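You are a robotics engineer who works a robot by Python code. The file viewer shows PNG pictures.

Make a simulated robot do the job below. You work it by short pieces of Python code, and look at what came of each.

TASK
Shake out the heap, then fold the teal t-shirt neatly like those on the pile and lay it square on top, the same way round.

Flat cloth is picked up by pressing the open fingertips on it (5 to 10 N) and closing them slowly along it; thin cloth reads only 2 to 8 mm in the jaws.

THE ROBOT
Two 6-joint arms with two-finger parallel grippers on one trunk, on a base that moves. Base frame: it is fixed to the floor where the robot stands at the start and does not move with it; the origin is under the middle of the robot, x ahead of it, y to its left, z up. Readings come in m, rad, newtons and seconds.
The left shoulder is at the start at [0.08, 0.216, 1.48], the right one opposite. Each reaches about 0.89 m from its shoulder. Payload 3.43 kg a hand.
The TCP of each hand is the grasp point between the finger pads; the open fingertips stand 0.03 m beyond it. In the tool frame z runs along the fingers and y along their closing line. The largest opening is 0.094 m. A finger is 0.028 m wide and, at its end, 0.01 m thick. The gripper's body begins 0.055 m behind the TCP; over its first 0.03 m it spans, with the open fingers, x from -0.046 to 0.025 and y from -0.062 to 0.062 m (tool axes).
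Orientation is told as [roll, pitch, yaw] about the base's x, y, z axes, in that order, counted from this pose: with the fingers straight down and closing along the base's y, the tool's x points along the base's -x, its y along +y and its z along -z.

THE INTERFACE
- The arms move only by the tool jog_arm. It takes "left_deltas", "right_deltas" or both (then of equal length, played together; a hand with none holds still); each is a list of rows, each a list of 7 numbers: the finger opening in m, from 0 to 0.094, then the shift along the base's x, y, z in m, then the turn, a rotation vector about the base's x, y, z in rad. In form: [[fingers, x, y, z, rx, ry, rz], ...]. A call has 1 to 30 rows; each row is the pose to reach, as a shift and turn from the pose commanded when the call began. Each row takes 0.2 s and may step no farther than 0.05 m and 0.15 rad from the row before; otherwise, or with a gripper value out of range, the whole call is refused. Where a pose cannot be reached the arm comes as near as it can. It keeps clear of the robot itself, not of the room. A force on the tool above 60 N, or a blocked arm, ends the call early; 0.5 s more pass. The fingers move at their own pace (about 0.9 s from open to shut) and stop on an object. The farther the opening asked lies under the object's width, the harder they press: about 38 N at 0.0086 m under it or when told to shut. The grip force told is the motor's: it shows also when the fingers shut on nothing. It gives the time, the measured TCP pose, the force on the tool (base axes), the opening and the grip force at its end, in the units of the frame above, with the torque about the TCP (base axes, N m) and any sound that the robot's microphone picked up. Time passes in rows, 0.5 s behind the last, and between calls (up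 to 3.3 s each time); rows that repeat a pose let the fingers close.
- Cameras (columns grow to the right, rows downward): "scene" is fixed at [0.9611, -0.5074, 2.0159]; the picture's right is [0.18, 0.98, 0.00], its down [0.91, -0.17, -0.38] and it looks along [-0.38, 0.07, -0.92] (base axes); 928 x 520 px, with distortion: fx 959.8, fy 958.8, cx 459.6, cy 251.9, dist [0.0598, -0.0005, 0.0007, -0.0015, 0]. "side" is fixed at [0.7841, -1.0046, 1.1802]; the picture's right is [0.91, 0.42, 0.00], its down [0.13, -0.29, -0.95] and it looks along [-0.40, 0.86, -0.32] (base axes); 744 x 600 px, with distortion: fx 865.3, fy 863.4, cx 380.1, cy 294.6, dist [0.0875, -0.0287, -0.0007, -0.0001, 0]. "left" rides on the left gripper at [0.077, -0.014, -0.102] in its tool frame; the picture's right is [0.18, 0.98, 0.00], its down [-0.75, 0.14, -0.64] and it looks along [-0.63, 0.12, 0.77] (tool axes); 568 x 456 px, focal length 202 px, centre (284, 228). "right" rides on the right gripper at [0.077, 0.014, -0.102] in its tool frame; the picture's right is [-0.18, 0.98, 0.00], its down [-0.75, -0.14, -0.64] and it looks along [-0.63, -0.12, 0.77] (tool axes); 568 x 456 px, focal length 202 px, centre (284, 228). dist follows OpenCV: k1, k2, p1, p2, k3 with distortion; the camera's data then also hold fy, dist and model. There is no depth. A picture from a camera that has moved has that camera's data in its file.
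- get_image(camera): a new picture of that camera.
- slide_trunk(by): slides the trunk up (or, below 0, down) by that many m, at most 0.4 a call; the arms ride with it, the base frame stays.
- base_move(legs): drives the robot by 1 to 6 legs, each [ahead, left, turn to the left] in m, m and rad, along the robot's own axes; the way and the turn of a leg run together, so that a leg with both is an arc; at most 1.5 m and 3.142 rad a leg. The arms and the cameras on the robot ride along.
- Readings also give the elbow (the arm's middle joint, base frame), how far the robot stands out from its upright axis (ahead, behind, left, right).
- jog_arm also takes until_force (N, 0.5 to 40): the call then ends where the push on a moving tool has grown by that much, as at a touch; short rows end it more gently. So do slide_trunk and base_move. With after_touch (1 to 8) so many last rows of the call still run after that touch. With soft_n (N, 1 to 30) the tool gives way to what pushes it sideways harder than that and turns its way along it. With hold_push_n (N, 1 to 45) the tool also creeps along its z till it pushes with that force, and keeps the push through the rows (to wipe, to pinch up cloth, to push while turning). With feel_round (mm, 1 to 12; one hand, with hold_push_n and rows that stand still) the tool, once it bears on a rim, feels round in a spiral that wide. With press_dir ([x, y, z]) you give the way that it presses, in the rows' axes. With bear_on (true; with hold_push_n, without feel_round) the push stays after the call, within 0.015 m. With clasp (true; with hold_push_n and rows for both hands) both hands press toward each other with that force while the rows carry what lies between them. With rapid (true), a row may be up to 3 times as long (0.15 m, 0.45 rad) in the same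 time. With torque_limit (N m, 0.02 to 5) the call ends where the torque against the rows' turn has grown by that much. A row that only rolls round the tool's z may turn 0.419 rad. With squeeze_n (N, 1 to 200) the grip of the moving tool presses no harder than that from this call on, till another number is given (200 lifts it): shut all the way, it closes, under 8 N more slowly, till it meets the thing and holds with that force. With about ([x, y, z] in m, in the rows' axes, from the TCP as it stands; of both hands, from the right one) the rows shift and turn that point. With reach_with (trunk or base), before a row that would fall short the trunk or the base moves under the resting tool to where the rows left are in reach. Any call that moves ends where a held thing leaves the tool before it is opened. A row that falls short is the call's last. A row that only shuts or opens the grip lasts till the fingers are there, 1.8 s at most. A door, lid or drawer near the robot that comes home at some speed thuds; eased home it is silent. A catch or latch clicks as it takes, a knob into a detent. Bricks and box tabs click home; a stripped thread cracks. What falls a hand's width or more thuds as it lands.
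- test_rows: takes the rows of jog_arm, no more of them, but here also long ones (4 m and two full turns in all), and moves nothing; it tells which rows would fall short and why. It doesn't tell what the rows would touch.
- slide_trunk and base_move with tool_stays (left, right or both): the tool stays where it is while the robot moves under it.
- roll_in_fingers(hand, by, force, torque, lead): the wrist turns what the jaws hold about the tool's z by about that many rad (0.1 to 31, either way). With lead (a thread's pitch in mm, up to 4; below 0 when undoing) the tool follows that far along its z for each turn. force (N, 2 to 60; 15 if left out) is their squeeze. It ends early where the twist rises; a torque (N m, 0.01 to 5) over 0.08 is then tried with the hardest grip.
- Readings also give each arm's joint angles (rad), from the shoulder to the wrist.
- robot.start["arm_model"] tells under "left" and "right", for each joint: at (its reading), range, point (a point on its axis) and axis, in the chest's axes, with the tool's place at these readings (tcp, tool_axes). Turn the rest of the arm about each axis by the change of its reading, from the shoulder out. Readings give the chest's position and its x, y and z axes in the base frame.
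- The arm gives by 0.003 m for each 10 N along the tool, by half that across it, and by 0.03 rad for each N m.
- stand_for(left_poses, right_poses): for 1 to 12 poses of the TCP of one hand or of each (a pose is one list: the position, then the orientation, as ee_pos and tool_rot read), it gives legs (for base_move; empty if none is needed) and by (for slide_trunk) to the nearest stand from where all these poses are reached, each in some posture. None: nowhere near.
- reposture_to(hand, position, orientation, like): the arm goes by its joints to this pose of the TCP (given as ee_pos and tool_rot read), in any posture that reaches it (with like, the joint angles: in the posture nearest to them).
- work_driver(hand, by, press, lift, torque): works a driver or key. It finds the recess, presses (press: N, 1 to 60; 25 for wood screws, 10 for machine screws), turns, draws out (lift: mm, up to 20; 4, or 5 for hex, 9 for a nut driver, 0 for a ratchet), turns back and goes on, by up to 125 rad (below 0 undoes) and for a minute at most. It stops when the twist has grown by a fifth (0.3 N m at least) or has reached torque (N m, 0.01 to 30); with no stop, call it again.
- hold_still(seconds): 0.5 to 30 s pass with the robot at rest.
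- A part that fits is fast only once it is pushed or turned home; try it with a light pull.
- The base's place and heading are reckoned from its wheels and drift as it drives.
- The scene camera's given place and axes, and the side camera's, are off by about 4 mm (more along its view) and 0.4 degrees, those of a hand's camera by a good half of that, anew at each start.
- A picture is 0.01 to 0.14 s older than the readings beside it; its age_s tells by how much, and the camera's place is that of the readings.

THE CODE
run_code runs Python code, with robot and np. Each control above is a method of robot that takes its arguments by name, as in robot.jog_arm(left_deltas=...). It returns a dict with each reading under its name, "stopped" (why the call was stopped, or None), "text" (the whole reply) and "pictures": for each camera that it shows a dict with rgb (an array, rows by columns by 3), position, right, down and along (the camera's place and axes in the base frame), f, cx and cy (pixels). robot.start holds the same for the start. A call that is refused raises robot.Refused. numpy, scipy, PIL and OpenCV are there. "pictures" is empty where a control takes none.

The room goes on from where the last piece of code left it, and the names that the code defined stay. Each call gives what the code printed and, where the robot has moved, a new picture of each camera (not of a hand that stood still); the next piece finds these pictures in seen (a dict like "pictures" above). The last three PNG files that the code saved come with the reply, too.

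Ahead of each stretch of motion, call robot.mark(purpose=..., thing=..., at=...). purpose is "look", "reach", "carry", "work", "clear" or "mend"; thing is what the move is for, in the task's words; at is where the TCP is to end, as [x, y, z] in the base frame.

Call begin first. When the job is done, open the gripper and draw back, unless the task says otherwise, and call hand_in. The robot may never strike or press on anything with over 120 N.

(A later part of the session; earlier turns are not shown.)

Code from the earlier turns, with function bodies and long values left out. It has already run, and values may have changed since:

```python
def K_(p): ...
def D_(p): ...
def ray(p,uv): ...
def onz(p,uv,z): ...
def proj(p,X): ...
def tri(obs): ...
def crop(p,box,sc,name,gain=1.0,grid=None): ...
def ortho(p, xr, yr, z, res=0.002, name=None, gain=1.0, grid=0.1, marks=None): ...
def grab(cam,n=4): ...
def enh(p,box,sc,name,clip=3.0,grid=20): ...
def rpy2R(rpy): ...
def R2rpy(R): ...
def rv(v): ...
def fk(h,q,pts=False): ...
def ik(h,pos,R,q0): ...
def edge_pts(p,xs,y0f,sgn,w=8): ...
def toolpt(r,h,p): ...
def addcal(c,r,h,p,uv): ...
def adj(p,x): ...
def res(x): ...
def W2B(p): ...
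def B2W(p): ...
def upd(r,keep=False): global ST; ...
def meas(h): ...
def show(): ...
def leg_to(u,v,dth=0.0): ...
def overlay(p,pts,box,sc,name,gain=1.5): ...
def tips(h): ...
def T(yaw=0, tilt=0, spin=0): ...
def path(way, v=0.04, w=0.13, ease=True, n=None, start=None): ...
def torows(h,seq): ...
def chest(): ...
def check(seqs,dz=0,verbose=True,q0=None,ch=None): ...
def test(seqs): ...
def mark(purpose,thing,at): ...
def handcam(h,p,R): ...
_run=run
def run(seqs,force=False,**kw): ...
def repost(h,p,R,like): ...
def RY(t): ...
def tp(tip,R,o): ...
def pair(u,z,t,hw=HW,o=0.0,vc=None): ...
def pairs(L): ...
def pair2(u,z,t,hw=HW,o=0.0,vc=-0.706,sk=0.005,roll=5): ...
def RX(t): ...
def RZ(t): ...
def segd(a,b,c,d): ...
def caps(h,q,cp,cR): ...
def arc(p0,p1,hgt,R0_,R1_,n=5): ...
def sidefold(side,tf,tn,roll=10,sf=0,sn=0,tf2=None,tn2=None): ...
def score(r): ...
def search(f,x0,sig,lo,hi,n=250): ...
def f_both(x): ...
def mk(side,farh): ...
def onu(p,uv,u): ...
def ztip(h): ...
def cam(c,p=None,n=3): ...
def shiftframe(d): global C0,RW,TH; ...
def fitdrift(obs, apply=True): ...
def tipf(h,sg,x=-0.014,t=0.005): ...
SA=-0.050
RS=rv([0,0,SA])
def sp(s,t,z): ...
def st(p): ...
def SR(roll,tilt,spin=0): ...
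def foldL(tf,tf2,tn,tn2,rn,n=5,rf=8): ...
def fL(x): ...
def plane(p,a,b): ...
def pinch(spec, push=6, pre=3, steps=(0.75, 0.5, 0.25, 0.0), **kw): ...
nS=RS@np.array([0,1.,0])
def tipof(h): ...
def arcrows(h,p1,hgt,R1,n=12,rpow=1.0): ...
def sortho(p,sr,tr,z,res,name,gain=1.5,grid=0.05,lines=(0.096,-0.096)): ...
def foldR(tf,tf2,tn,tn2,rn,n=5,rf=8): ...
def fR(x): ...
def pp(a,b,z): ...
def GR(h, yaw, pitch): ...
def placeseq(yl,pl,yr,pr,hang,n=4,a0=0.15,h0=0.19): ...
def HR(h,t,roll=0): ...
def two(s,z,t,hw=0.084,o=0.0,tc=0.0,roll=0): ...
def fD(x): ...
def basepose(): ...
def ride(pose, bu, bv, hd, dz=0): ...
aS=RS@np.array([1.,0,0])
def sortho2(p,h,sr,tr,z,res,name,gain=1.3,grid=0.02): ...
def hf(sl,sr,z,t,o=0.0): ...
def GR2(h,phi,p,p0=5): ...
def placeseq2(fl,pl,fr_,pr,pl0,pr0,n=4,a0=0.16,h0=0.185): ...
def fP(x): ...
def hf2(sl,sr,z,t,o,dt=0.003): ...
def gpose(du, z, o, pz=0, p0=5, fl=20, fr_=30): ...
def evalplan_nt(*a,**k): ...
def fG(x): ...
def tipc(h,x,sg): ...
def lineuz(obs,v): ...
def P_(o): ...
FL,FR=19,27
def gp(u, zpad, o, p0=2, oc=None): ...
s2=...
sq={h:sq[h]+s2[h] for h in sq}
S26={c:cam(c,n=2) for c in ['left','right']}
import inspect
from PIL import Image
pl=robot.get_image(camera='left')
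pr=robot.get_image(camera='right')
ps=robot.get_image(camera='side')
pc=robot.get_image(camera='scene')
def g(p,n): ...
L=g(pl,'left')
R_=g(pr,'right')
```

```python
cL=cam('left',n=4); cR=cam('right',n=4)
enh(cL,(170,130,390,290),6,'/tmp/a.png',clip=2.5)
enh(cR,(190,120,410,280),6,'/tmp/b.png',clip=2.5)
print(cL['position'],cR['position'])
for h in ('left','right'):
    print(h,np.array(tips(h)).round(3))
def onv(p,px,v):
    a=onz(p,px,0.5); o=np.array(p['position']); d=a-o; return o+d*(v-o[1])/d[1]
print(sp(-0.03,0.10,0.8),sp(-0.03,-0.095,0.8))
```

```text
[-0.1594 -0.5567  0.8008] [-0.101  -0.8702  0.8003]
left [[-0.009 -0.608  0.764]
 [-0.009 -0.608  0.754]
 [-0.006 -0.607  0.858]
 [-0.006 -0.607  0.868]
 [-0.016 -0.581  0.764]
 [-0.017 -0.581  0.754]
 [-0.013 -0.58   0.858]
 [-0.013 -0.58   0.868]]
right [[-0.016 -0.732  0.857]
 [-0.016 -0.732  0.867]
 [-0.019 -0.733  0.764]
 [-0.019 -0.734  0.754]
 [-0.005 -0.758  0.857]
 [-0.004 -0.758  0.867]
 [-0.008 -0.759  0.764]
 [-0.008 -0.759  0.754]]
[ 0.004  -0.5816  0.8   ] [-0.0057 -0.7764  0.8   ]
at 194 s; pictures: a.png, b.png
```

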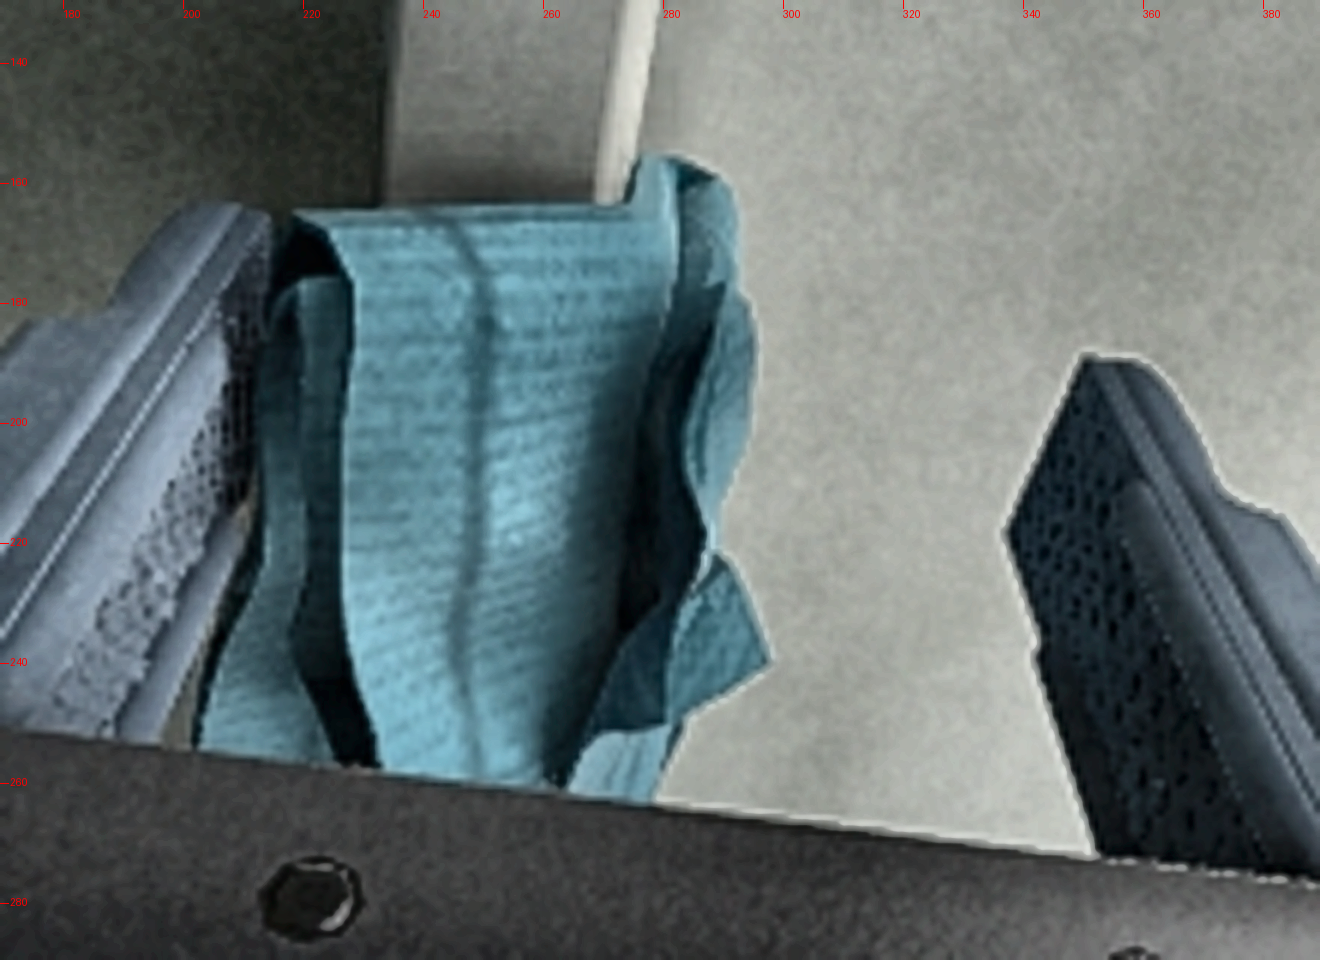

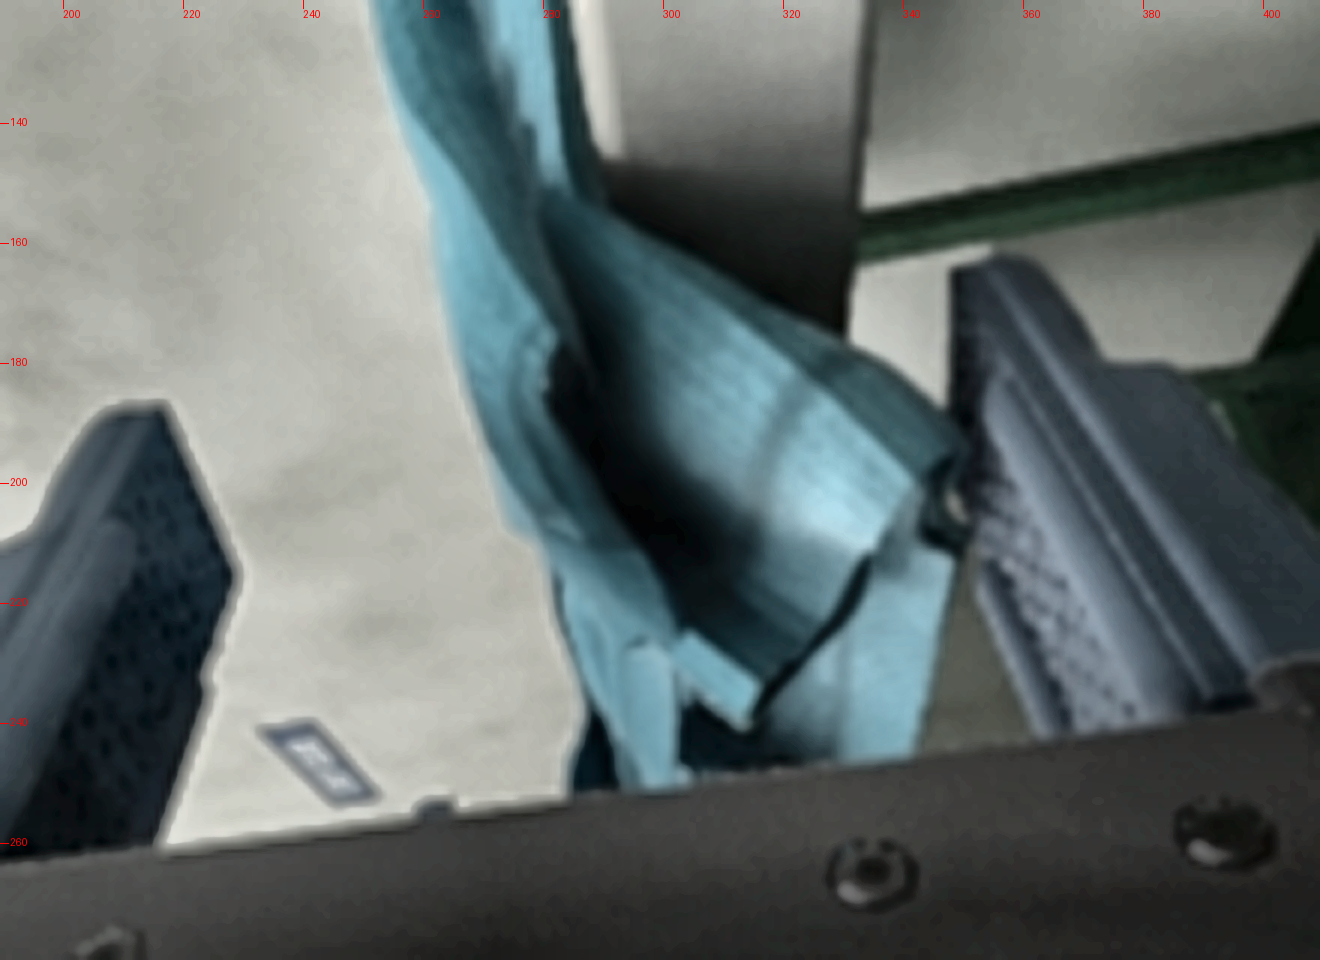

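```python
def onv(p,px,v):
    a=np.array(onz(p,px,0.3)).reshape(-1)[:3]; o=np.array(p['position'])
    f=p['f']; d=p['along']+p['right']*(px[0]-p['cx'])/f+p['down']*(px[1]-p['cy'])/f
    return (o+d*(v-o[1])/d[1]).round(4)
for px,vs in [((218,165),(-0.58,-0.585,-0.59)),((228,178),(-0.585,-0.59,-0.595)),((214,182),(-0.59,-0.595,-0.6)),((212,215),(-0.605,-0.61,-0.62)),((227,215),(-0.605,-0.61,-0.62)),((274,164),(-0.58,-0.585)),((285,175),(-0.58,-0.585,-0.59)),((214,165),(-0.581,)),((210,214),(-0.608,))]:
    print('L',px,[onv(cL,px,v) for v in vs])
for px,vs in [((349,193),(-0.775,-0.77,-0.76,-0.75)),((345,208),(-0.77,-0.76,-0.75)),((314,240),(-0.77,-0.76,-0.75)),((340,202),(-0.77,-0.76,-0.75)),((281,151),(-0.78,-0.775,-0.77)),((348,164),(-0.759,)),((349,193),(-0.734,))]:
    print('R',px,[onv(cR,px,v) for v in vs])
print(proj(cL,np.array(tips('left'))).round(0)); print(proj(cR,np.array(tips('right'))).round(0))
```

```text
Traceback (most recent call last):
  File "code78", line 6, in <module>
    print('L',px,[onv(cL,px,v) for v in vs])
                  ~~~^^^^^^^^^
  File "code78", line 2, in onv
    a=np.array(onz(p,px,0.3)).reshape(-1)[:3]; o=np.array(p['position'])
               ~~~^^^^^^^^^^
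  File "code2", line 16, in onz
    d=ray(p,uv); o=np.array(p['position'])
  File "code2", line 13, in ray
    d=np.c_[n,np.ones(len(n))]@R_(p)
                               ~~^^^
TypeError: 'numpy.ndarray' object is not callable
at 194 s; pictures: none, as the robot has not moved
```

```python
def R_(p): return np.array([p['right'],p['down'],p['along']],float)
import types,dis
for n,fn in list(globals().items()):
    if isinstance(fn,types.FunctionType):
        def names(c):
            s={i.argval for i in dis.get_instructions(c) if i.opname=='LOAD_GLOBAL'}
            for k in c.co_consts:
                if isinstance(k,types.CodeType): s|=names(k)
            return s
        bad=names(fn.__code__)&{'L','g','pl','pr','ps','pc','f','h','cL','cR','onv','px','vs','n','fn','names','bad'}
        if bad: print(n,bad)
def onv(p,px,v):
    o=np.array(p['position']); f=p['f']; d=p['along']+p['right']*(px[0]-p['cx'])/f+p['down']*(px[1]-p['cy'])/f
    return (o+d*(v-o[1])/d[1]).round(4)
for px,vs in [((218,165),(-0.58,-0.585,-0.59)),((228,178),(-0.585,-0.59,-0.595)),((214,182),(-0.59,-0.595,-0.6)),((212,215),(-0.605,-0.61,-0.62)),((227,215),(-0.605,-0.61,-0.62)),((274,164),(-0.58,-0.585)),((285,175),(-0.58,-0.585,-0.59)),((214,165),(-0.581,)),((210,214),(-0.608,))]:
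    print('L',px,[onv(cL,px,v) for v in vs])
for px,vs in [((349,193),(-0.775,-0.77,-0.76,-0.75)),((345,208),(-0.77,-0.76,-0.75)),((314,240),(-0.77,-0.76,-0.75)),((340,202),(-0.77,-0.76,-0.75)),((281,151),(-0.78,-0.775,-0.77)),((348,164),(-0.759,)),((349,193),(-0.734,))]:
    print('R',px,[onv(cR,px,v) for v in vs])
print(proj(cL,np.array(tips('left'))).round(0)); print(proj(cR,np.array(tips('right'))).round(0))
```

```text
L (218, 165) [array([-0.0222, -0.58  ,  0.7644]), array([ 0.0073, -0.585 ,  0.7565]), array([ 0.0368, -0.59  ,  0.7487])]
L (228, 178) [array([-0.0319, -0.585 ,  0.7735]), array([-0.0093, -0.59  ,  0.7686]), array([ 0.0132, -0.595 ,  0.7638])]
L (214, 182) [array([-0.0283, -0.59  ,  0.7641]), array([-0.0086, -0.595 ,  0.7586]), array([ 0.0111, -0.6   ,  0.7531])]
L (212, 215) [array([-0.0468, -0.605 ,  0.7692]), array([-0.0352, -0.61  ,  0.7659]), array([-0.0119, -0.62  ,  0.7593])]
L (227, 215) [array([-0.043, -0.605,  0.777]), array([-0.0309, -0.61  ,  0.7745]), array([-0.0068, -0.62  ,  0.7696])]
L (274, 164) [array([ 0.0422, -0.58  ,  0.7996]), array([ 0.0855, -0.585 ,  0.7994])]
L (285, 175) [array([-0.0102, -0.58  ,  0.8091]), array([ 0.0218, -0.585 ,  0.8108]), array([ 0.0539, -0.59  ,  0.8126])]
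L (214, 165) [array([-0.0192, -0.581 ,  0.761 ])]
L (210, 214) [array([-0.0388, -0.608 ,  0.7656])]
R (349, 193) [array([-0.0385, -0.775 ,  0.7727]), array([-0.0352, -0.77  ,  0.7713]), array([-0.0286, -0.76  ,  0.7684]), array([-0.022 , -0.75  ,  0.7655])]
R (345, 208) [array([-0.0445, -0.77  ,  0.7758]), array([-0.0388, -0.76  ,  0.7733]), array([-0.0332, -0.75  ,  0.7709])]
R (314, 240) [array([-0.0604, -0.77  ,  0.7958]), array([-0.0564, -0.76  ,  0.7954]), array([-0.0523, -0.75  ,  0.7949])]
R (340, 202) [array([-0.0401, -0.77  ,  0.7775]), array([-0.034 , -0.76  ,  0.7752]), array([-0.0279, -0.75  ,  0.773 ])]
R (281, 151) [array([-0.0025, -0.78  ,  0.8061]), array([ 0.0029, -0.775 ,  0.8064]), array([ 0.0084, -0.77  ,  0.8067])]
R (348, 164) [array([-0.0045, -0.759 ,  0.763 ])]
R (349, 193) [array([-0.0115, -0.734 ,  0.7608])]
[[220. 200.]
 [207. 198.]
 [337. 218.]
 [348. 220.]
 [220. 166.]
 [204. 163.]
 [350. 188.]
 [363. 191.]]
[[231. 220.]
 [220. 222.]
 [348. 202.]
 [361. 200.]
 [218. 190.]
 [205. 193.]
 [348. 168.]
 [363. 165.]]
at 194 s; pictures: none, as the robot has not moved
```

```python
rows=[(-0.011,0.769,0.088),(-0.015,0.774,0.080),(-0.018,0.779,0.072),(-0.021,0.785,0.064),(-0.022,0.791,0.056),(-0.020,0.797,0.050)]
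sq=pairs([gp(*r_) for r_ in rows])
check(sq)
mark('reach','collar end of the folded teal t-shirt',(gp(0.004,0.813,0.026)['left'][0]+gp(0.004,0.813,0.026)['right'][0])/2)
run(sq)
cL=cam('left',n=4); cR=cam('right',n=4)
enh(cL,(170,130,390,290),5,'/tmp/a.png',clip=2.5)
enh(cR,(190,120,410,280),5,'/tmp/b.png',clip=2.5)
```

```text
left n 6 max err 0.0000 at 2 qmin [-0.34 -0.    0.    1.91 -1.07 -0.75 -0.65] qmax [-0.33  0.02  0.    1.96 -1.04 -0.73 -0.61] max dq 0.01 elbow zmin 0.74 last [-0.34  0.    0.    1.96 -1.04 -0.75 -0.65]
right n 6 max err 0.0000 at 4 qmin [-0.38  0.04  0.    1.86  0.13 -0.43 -1.73] qmax [-0.37  0.07  0.    1.91  0.16 -0.4  -1.69] max dq 0.01 elbow zmin 0.74 last [-0.38  0.05  0.    1.91  0.13 -0.43 -1.69]
t 196.1 stopped None base [-0.6559 -0.7578] -0.0111 chest z 1.1035
  left [-0.0518 -0.6021  0.8214] z [ 0.96  0.27 -0.03] y [0.03 0.01 1.  ] err [ 0.0001  0.0002 -0.0016] 0.006 open 0.0498 grip 0.0 F [6.  4.8 1.1] q [-0.34, 0.002, 0.0, 1.962, -1.044, -0.745, -0.648]
  right [-0.052  -0.7573  0.8214] z [ 0.91  0.41 -0.03] y [-0.03 -0.01 -1.  ] err [ 0.0003 -0.0001 -0.0016] 0.003 open 0.0498 grip 0.0 F [-2.5 -3.2 -1.1] q [-0.379, 0.047, 0.0, 1.909, 0.119, -0.422, -1.679]
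  >> ["left joints allow a turn about the tool's z of: [2.269, -3.665]", "right joints allow a turn about the tool's z of: [4.712, -1.222]"]
at 196 s; pictures: scene, right, left, side, a.png, b.png
```

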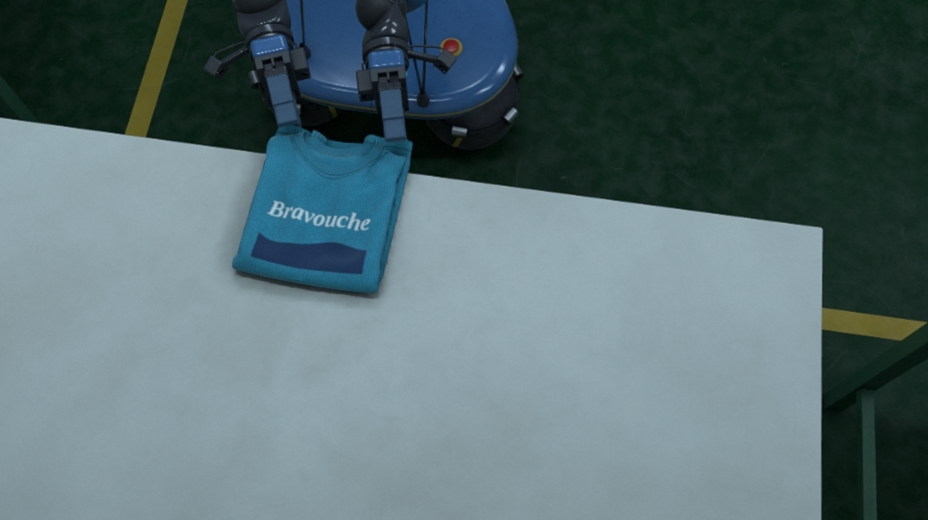

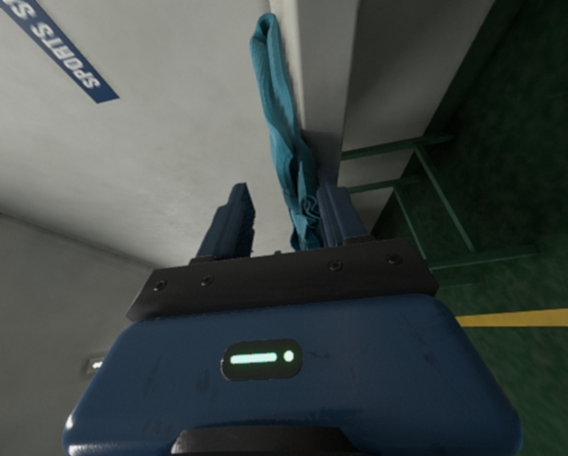

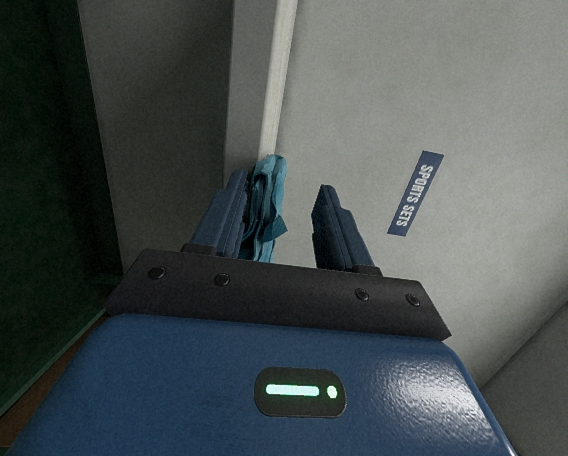

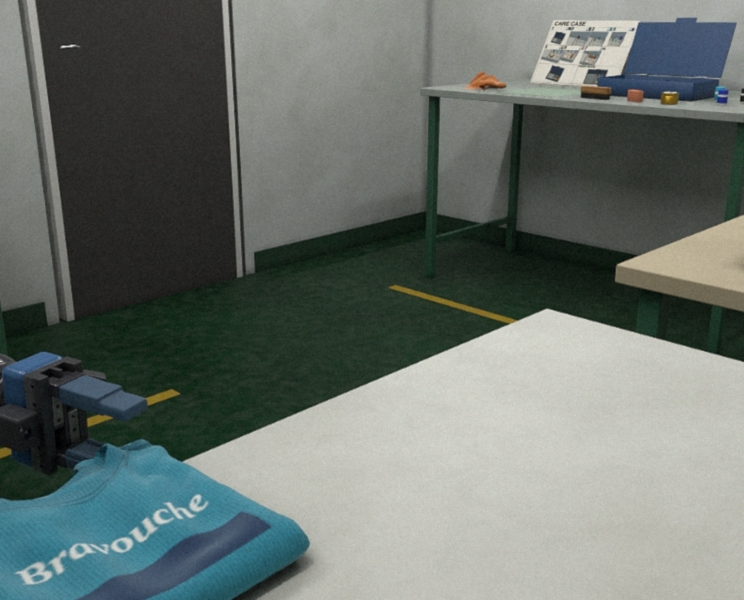

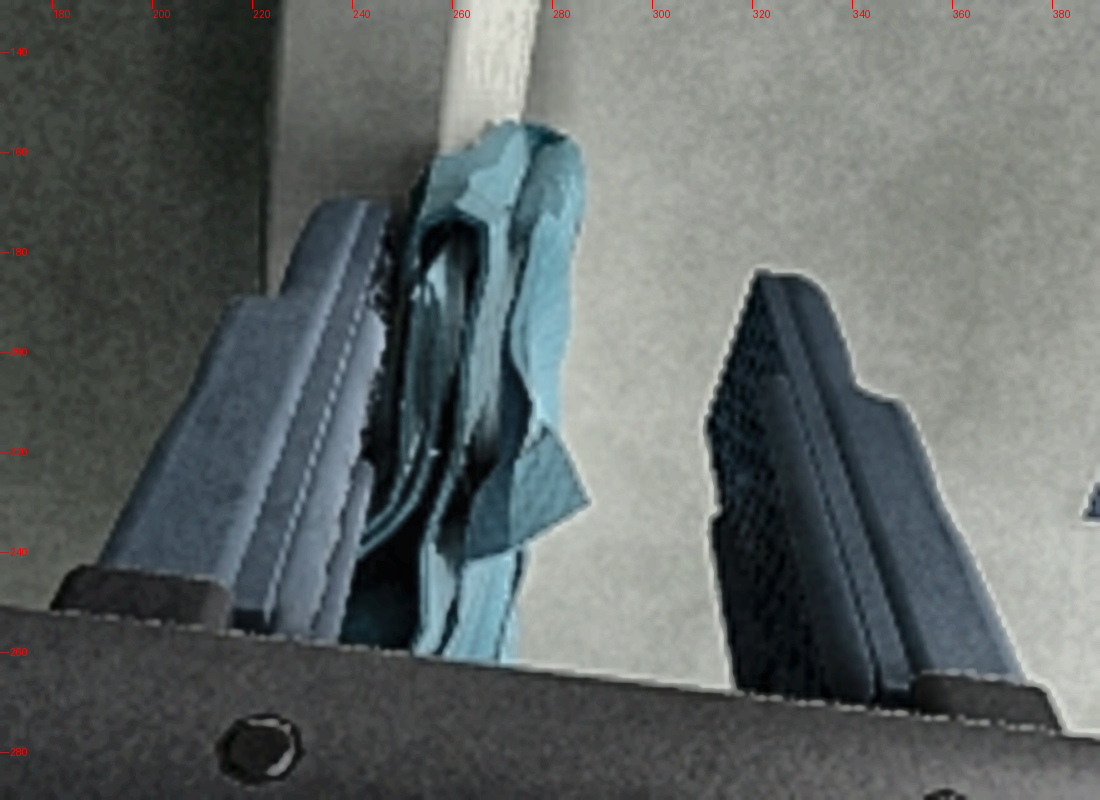

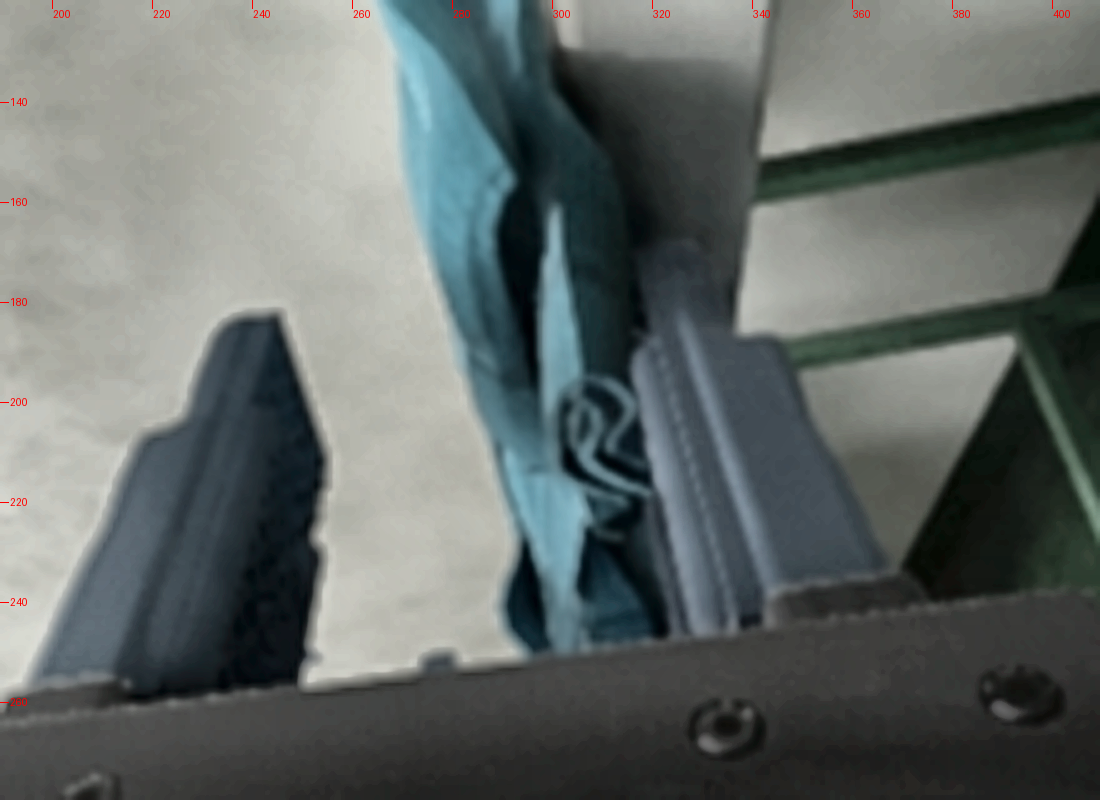

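```python
rows=[(-0.016,0.802,0.044),(-0.011,0.807,0.040),(-0.007,0.812,0.036),(-0.003,0.815,0.036),(0.001,0.8155,0.036),(0.005,0.8155,0.036)]
sq=pairs([gp(*r_) for r_ in rows])
check(sq)
run(sq)
cL=cam('left',n=4); cR=cam('right',n=4)
enh(cL,(190,130,370,290),5,'/tmp/a.png',clip=2.5)
enh(cR,(200,120,380,280),5,'/tmp/b.png',clip=2.5)
enh(cam('scene'),(210,70,440,310),4,'/tmp/c.png',clip=2.5)
```

```text
left n 6 max err 0.0000 at 5 qmin [-0.34  0.02  0.    1.92 -1.04 -0.76 -0.69] qmax [-0.32  0.08  0.    1.96 -1.   -0.75 -0.66] max dq 0.02 elbow zmin 0.74 last [-0.32  0.08  0.    1.92 -1.   -0.75 -0.69]
right n 6 max err 0.0000 at 5 qmin [-0.37  0.06  0.    1.87  0.14 -0.46 -1.74] qmax [-0.35  0.12  0.    1.91  0.18 -0.43 -1.7 ] max dq 0.01 elbow zmin 0.74 last [-0.35  0.12  0.    1.87  0.18 -0.45 -1.74]
t 197.8 stopped None base [-0.6559 -0.7578] -0.0111 chest z 1.1035
  left [-0.0273 -0.6033  0.8336] z [ 0.96  0.27 -0.03] y [0.03 0.01 1.  ] err [-0.0002  0.0004 -0.0009] 0.007 open 0.0357 grip 0.1 F [7.  4.9 2. ] q [-0.319, 0.073, 0.0, 1.918, -0.998, -0.745, -0.691]
  right [-0.0272 -0.7587  0.8336] z [ 0.91  0.41 -0.03] y [-0.03 -0.01 -1.  ] err [ 0.0003 -0.0001 -0.0009] 0.004 open 0.0357 grip 0.0 F [-4.3 -3.3  2.4] q [-0.353, 0.117, 0.0, 1.864, 0.173, -0.45, -1.728]
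  >> ["left joints allow a turn about the tool's z of: [2.269, -3.665]", "right joints allow a turn about the tool's z of: [4.712, -1.222]"]
at 198 s; pictures: scene, right, left, side, a.png, b.png, c.png
```

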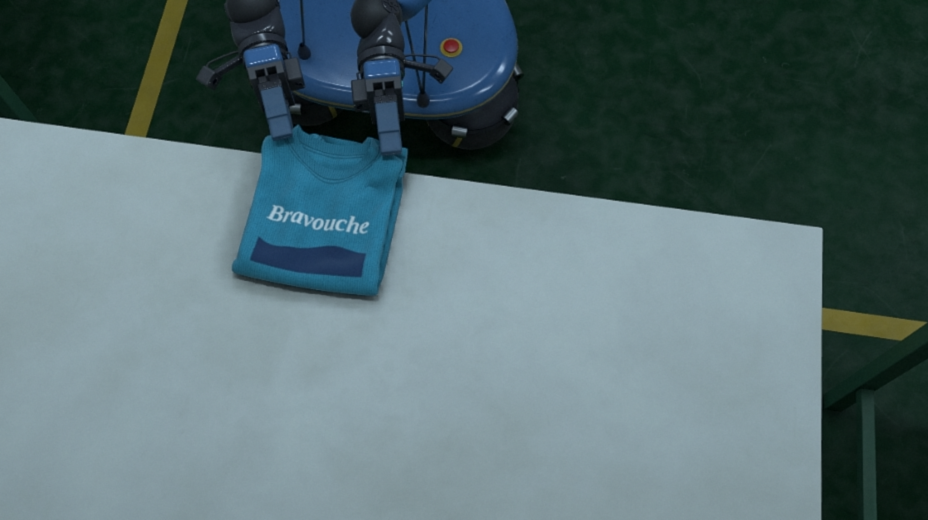

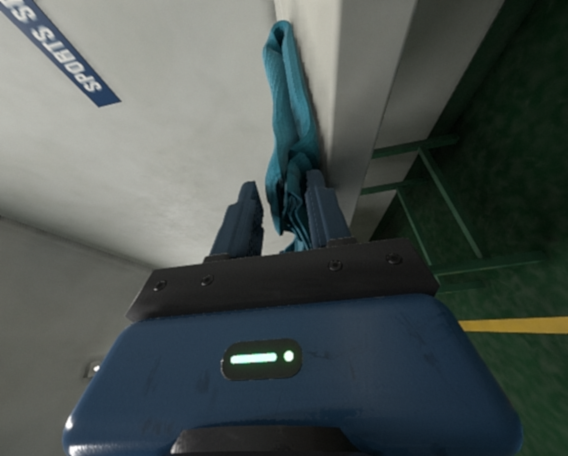

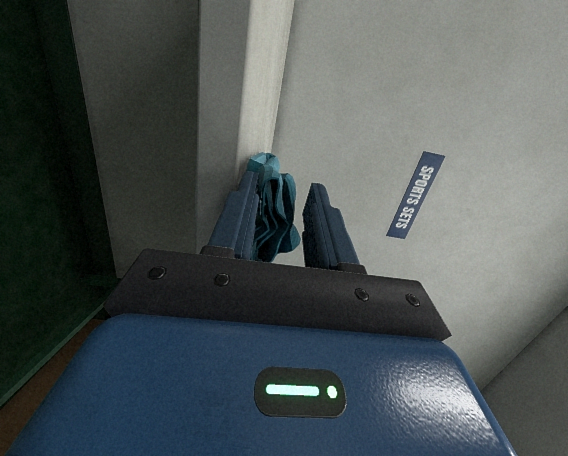

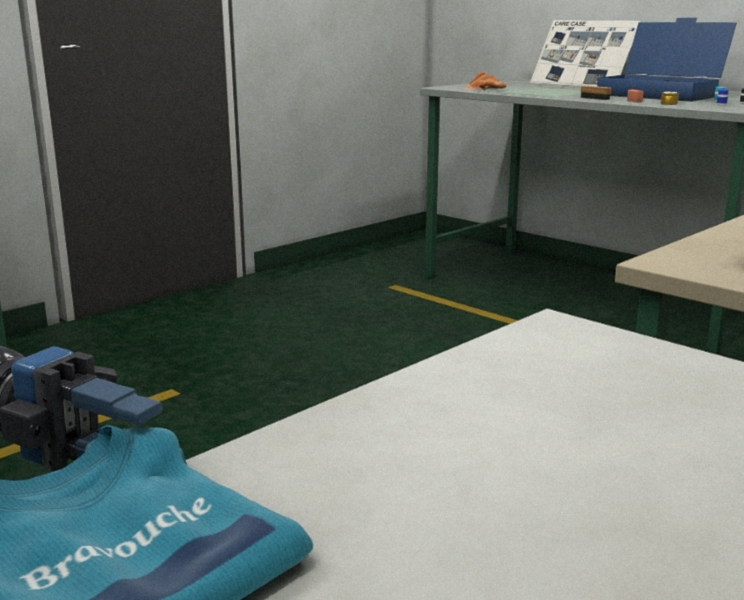

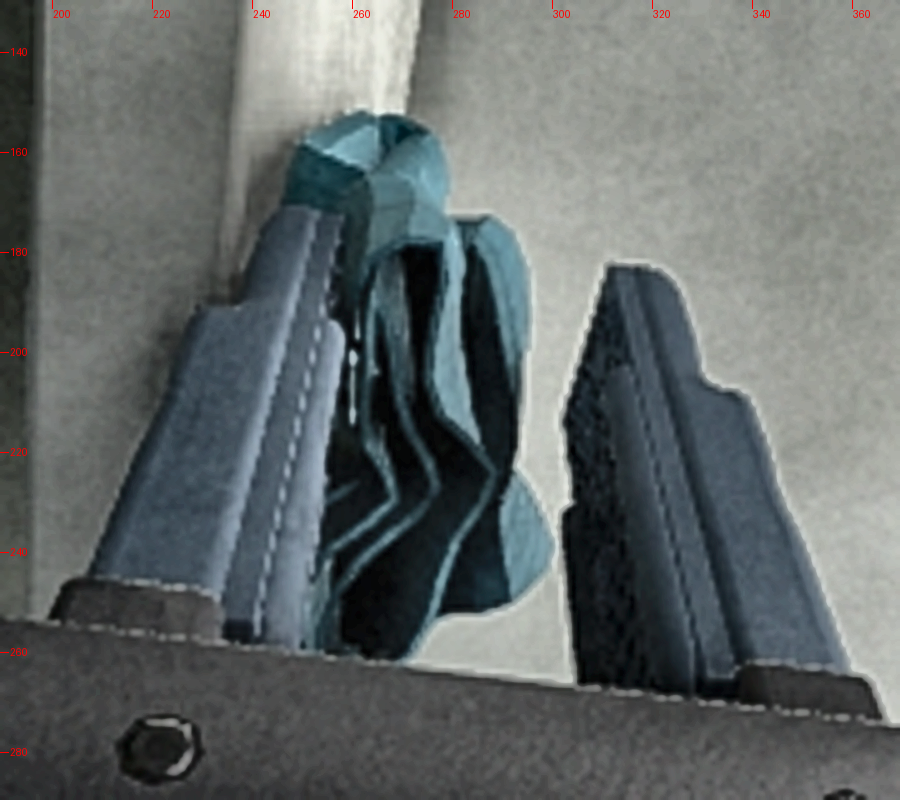

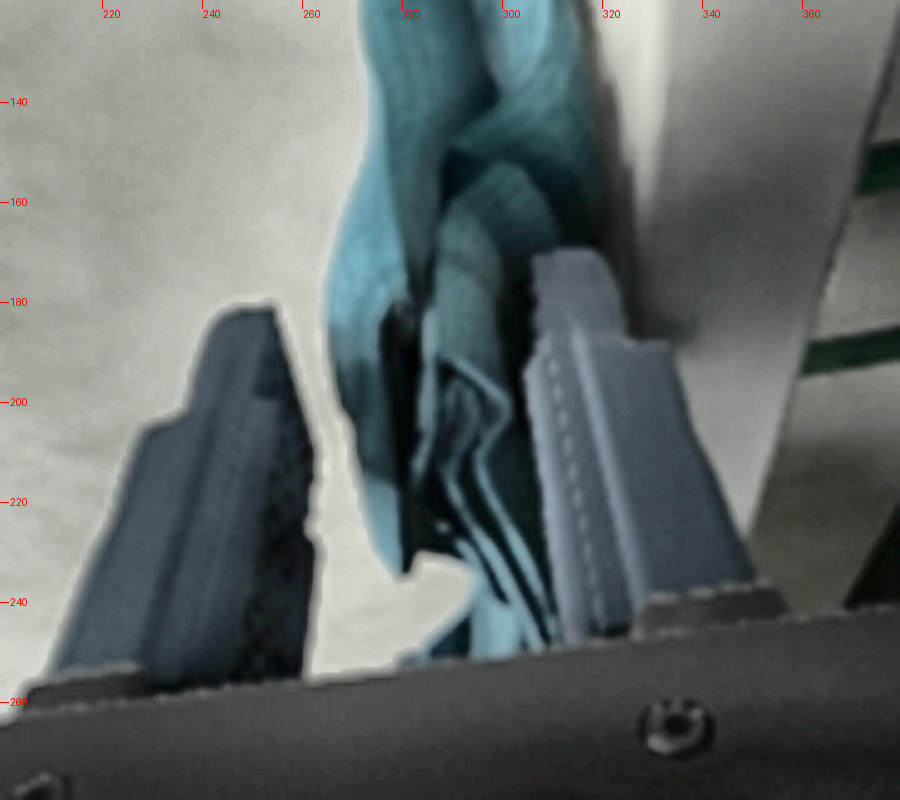

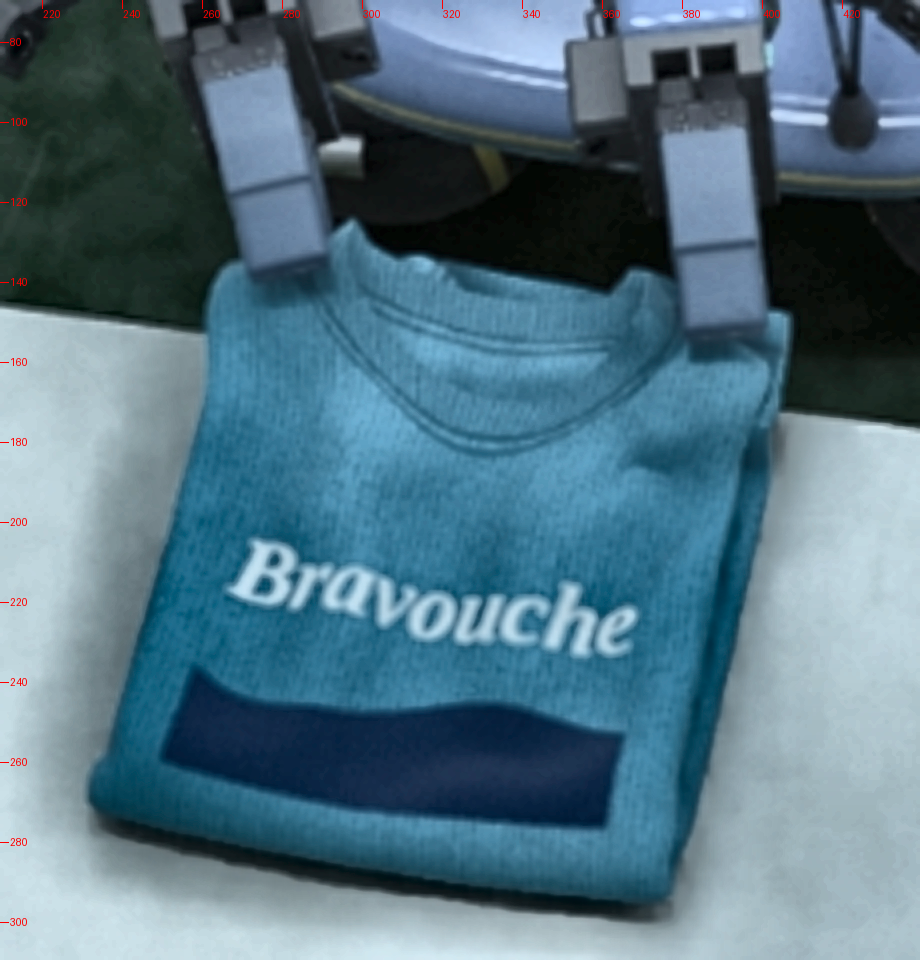

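```python
cS=cam('scene',n=4); cD=cam('side',n=4)
def padpoly(h,z):
    p,R=meas(h); P=[p+R@np.array([x,0,zz]) for x,zz in ((-.014,-0.02),(-.014,.03),(.014,.03),(.014,-0.02))]
    return [np.r_[q[:2],z] for q in P]
mk=padpoly('left',0.832)+padpoly('right',0.832)
ortho(cS,(-0.08,0.08),(-0.82,-0.54),0.832,0.00025,'/tmp/a.png',gain=1.6,grid=0.02,marks=mk)
ortho(cD,(-0.08,0.08),(-0.70,-0.54),0.835,0.00025,'/tmp/b.png',gain=1.3,grid=0.02,marks=mk)
enh(cD,(0,340,240,540),5,'/tmp/c.png',clip=2.5)
```

```text
at 198 s; pictures: a.png, b.png, c.png
```

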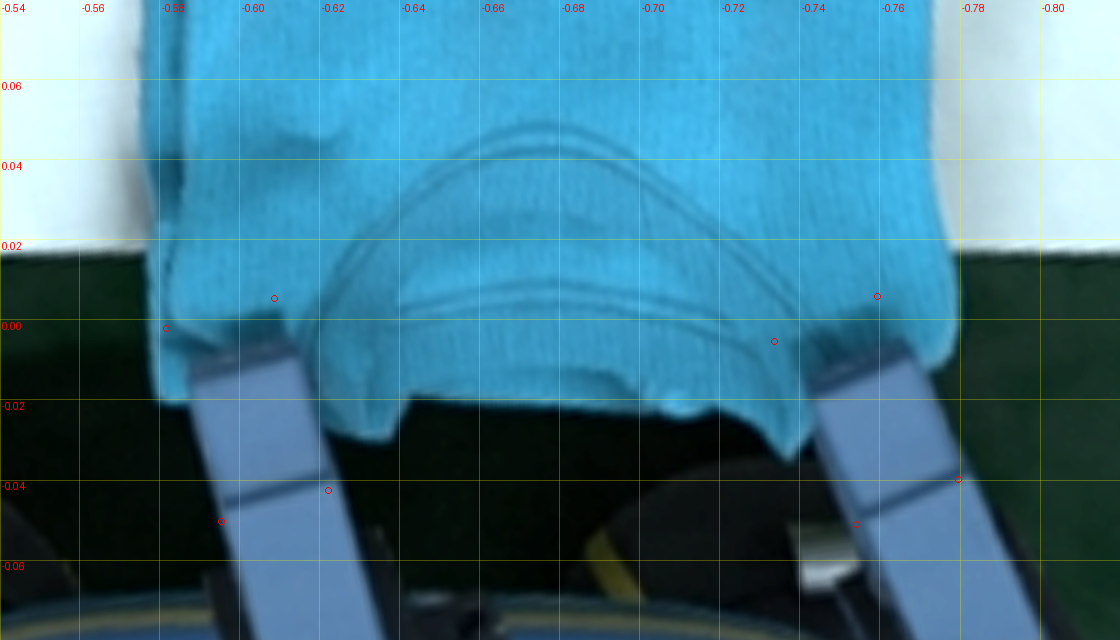

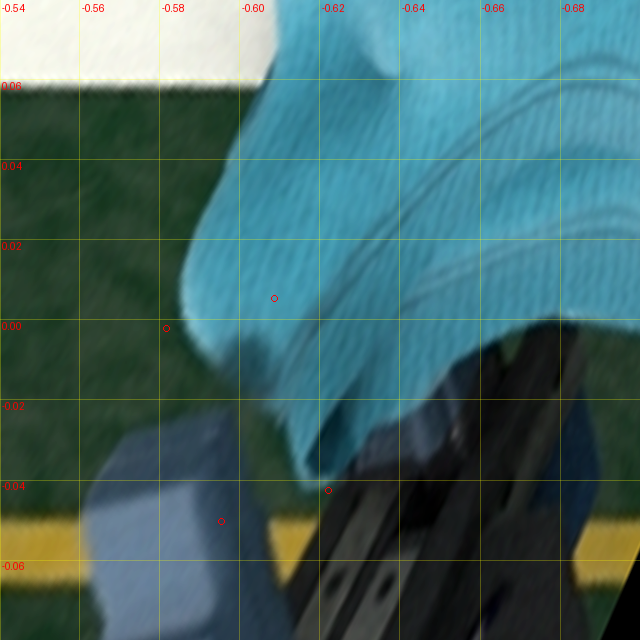

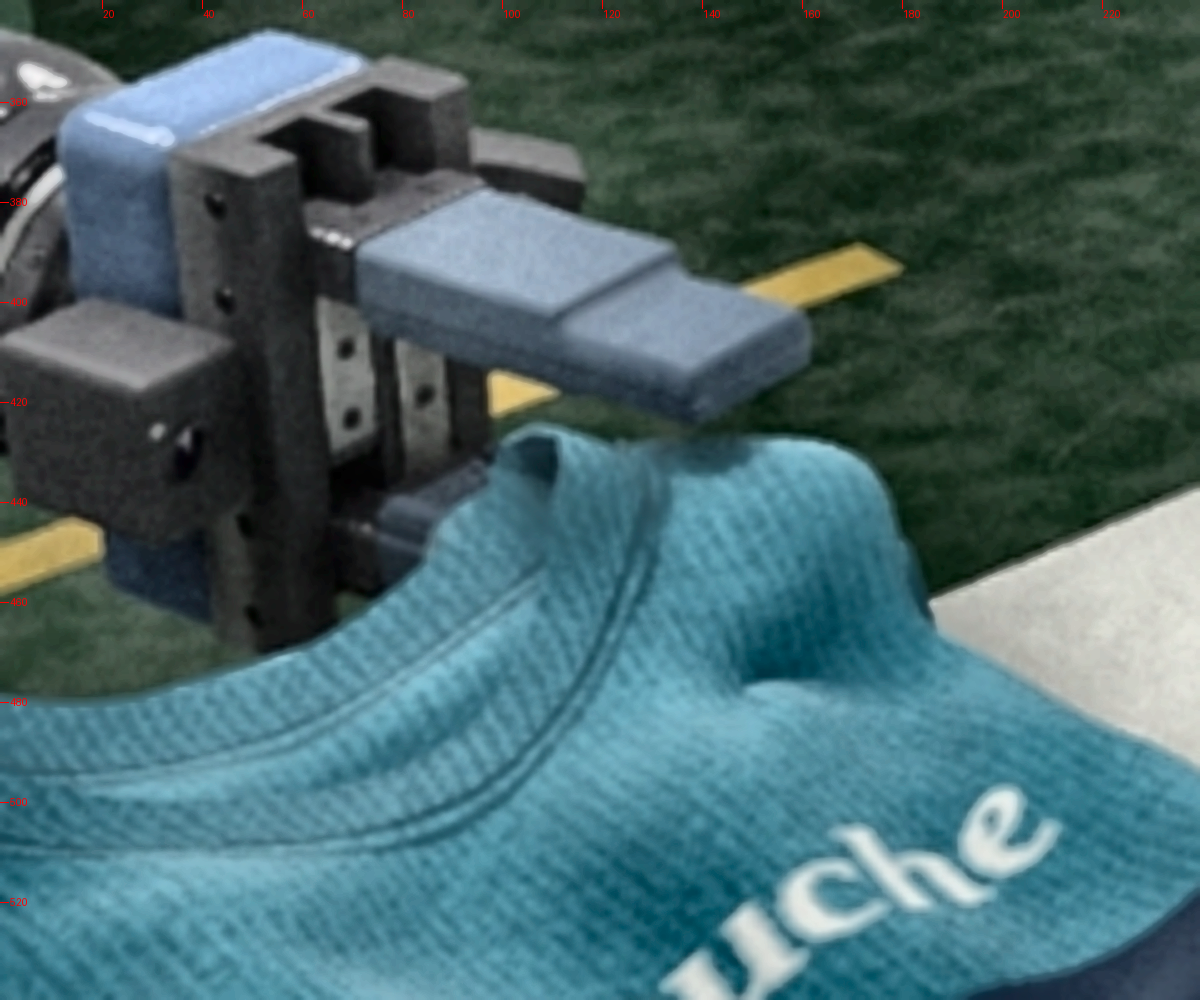

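```python
def gp2(u,zpad,o,oc=None,dl=0):
    d=gp(u,zpad,o,oc=oc); p,R,oo=d['left']; d['left']=(p-nS*dl,R,oo); return d
a1=gp2(0.009,0.8155,0.036,dl=0.002); a2=gp2(0.013,0.8155,0.036,dl=0.004)
a1['right']=gp(0.008,0.8155,0.036)['right']; a2['right']=gp(0.010,0.8155,0.036)['right']
a3={h:(p,R,0.0) for h,(p,R,o) in a2.items()}
sq=pairs([a1,a2,a3])
check(sq)
run(sq)
cL=cam('left',n=4); cR=cam('right',n=4)
enh(cL,(190,130,370,290),5,'/tmp/a.png',clip=2.5)
enh(cR,(200,120,380,280),5,'/tmp/b.png',clip=2.5)
cS=cam('scene',n=4)
mk=padpoly('left',0.838)+padpoly('right',0.838)
ortho(cS,(-0.08,0.22),(-0.82,-0.54),0.83,0.0003,'/tmp/c.png',gain=1.6,grid=0.02,marks=mk)
```

```text
left n 3 max err 0.0000 at 1 qmin [-0.33  0.09  0.    1.89 -1.01 -0.75 -0.69] qmax [-0.32  0.1   0.    1.9  -1.01 -0.75 -0.68] max dq 0.01 elbow zmin 0.75 last [-0.33  0.1   0.    1.89 -1.01 -0.75 -0.68]
right n 3 max err 0.0000 at 0 qmin [-0.35  0.13  0.    1.85  0.19 -0.45 -1.75] qmax [-0.35  0.13  0.    1.86  0.2  -0.45 -1.75] max dq 0.01 elbow zmin 0.75 last [-0.35  0.13  0.    1.85  0.2  -0.45 -1.75]
t 199.5 stopped None base [-0.6559 -0.7578] -0.0111 chest z 1.1035
  left [-0.0194 -0.6078  0.8334] z [ 0.96  0.27 -0.03] y [0.03 0.01 1.  ] err [-0.0001  0.0003 -0.0011] 0.007 open 0.0068 grip 37.9 F [7.3 6.1 1.6] q [-0.325, 0.098, 0.0, 1.888, -1.009, -0.747, -0.679]
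  right [-0.022  -0.7591  0.8332] z [ 0.91  0.4  -0.03] y [-0.03 -0.01 -1.  ] err [ 0.0006 -0.0003 -0.0013] 0.005 open 0.0061 grip 37.9 F [-2.  -1.6  0.9] q [-0.347, 0.129, 0.0, 1.847, 0.187, -0.445, -1.742]
  >> ["left joints allow a turn about the tool's z of: [2.269, -3.665]", "right joints allow a turn about the tool's z of: [4.712, -1.222]"]
at 200 s; pictures: scene, right, left, side, a.png, b.png, c.png
```

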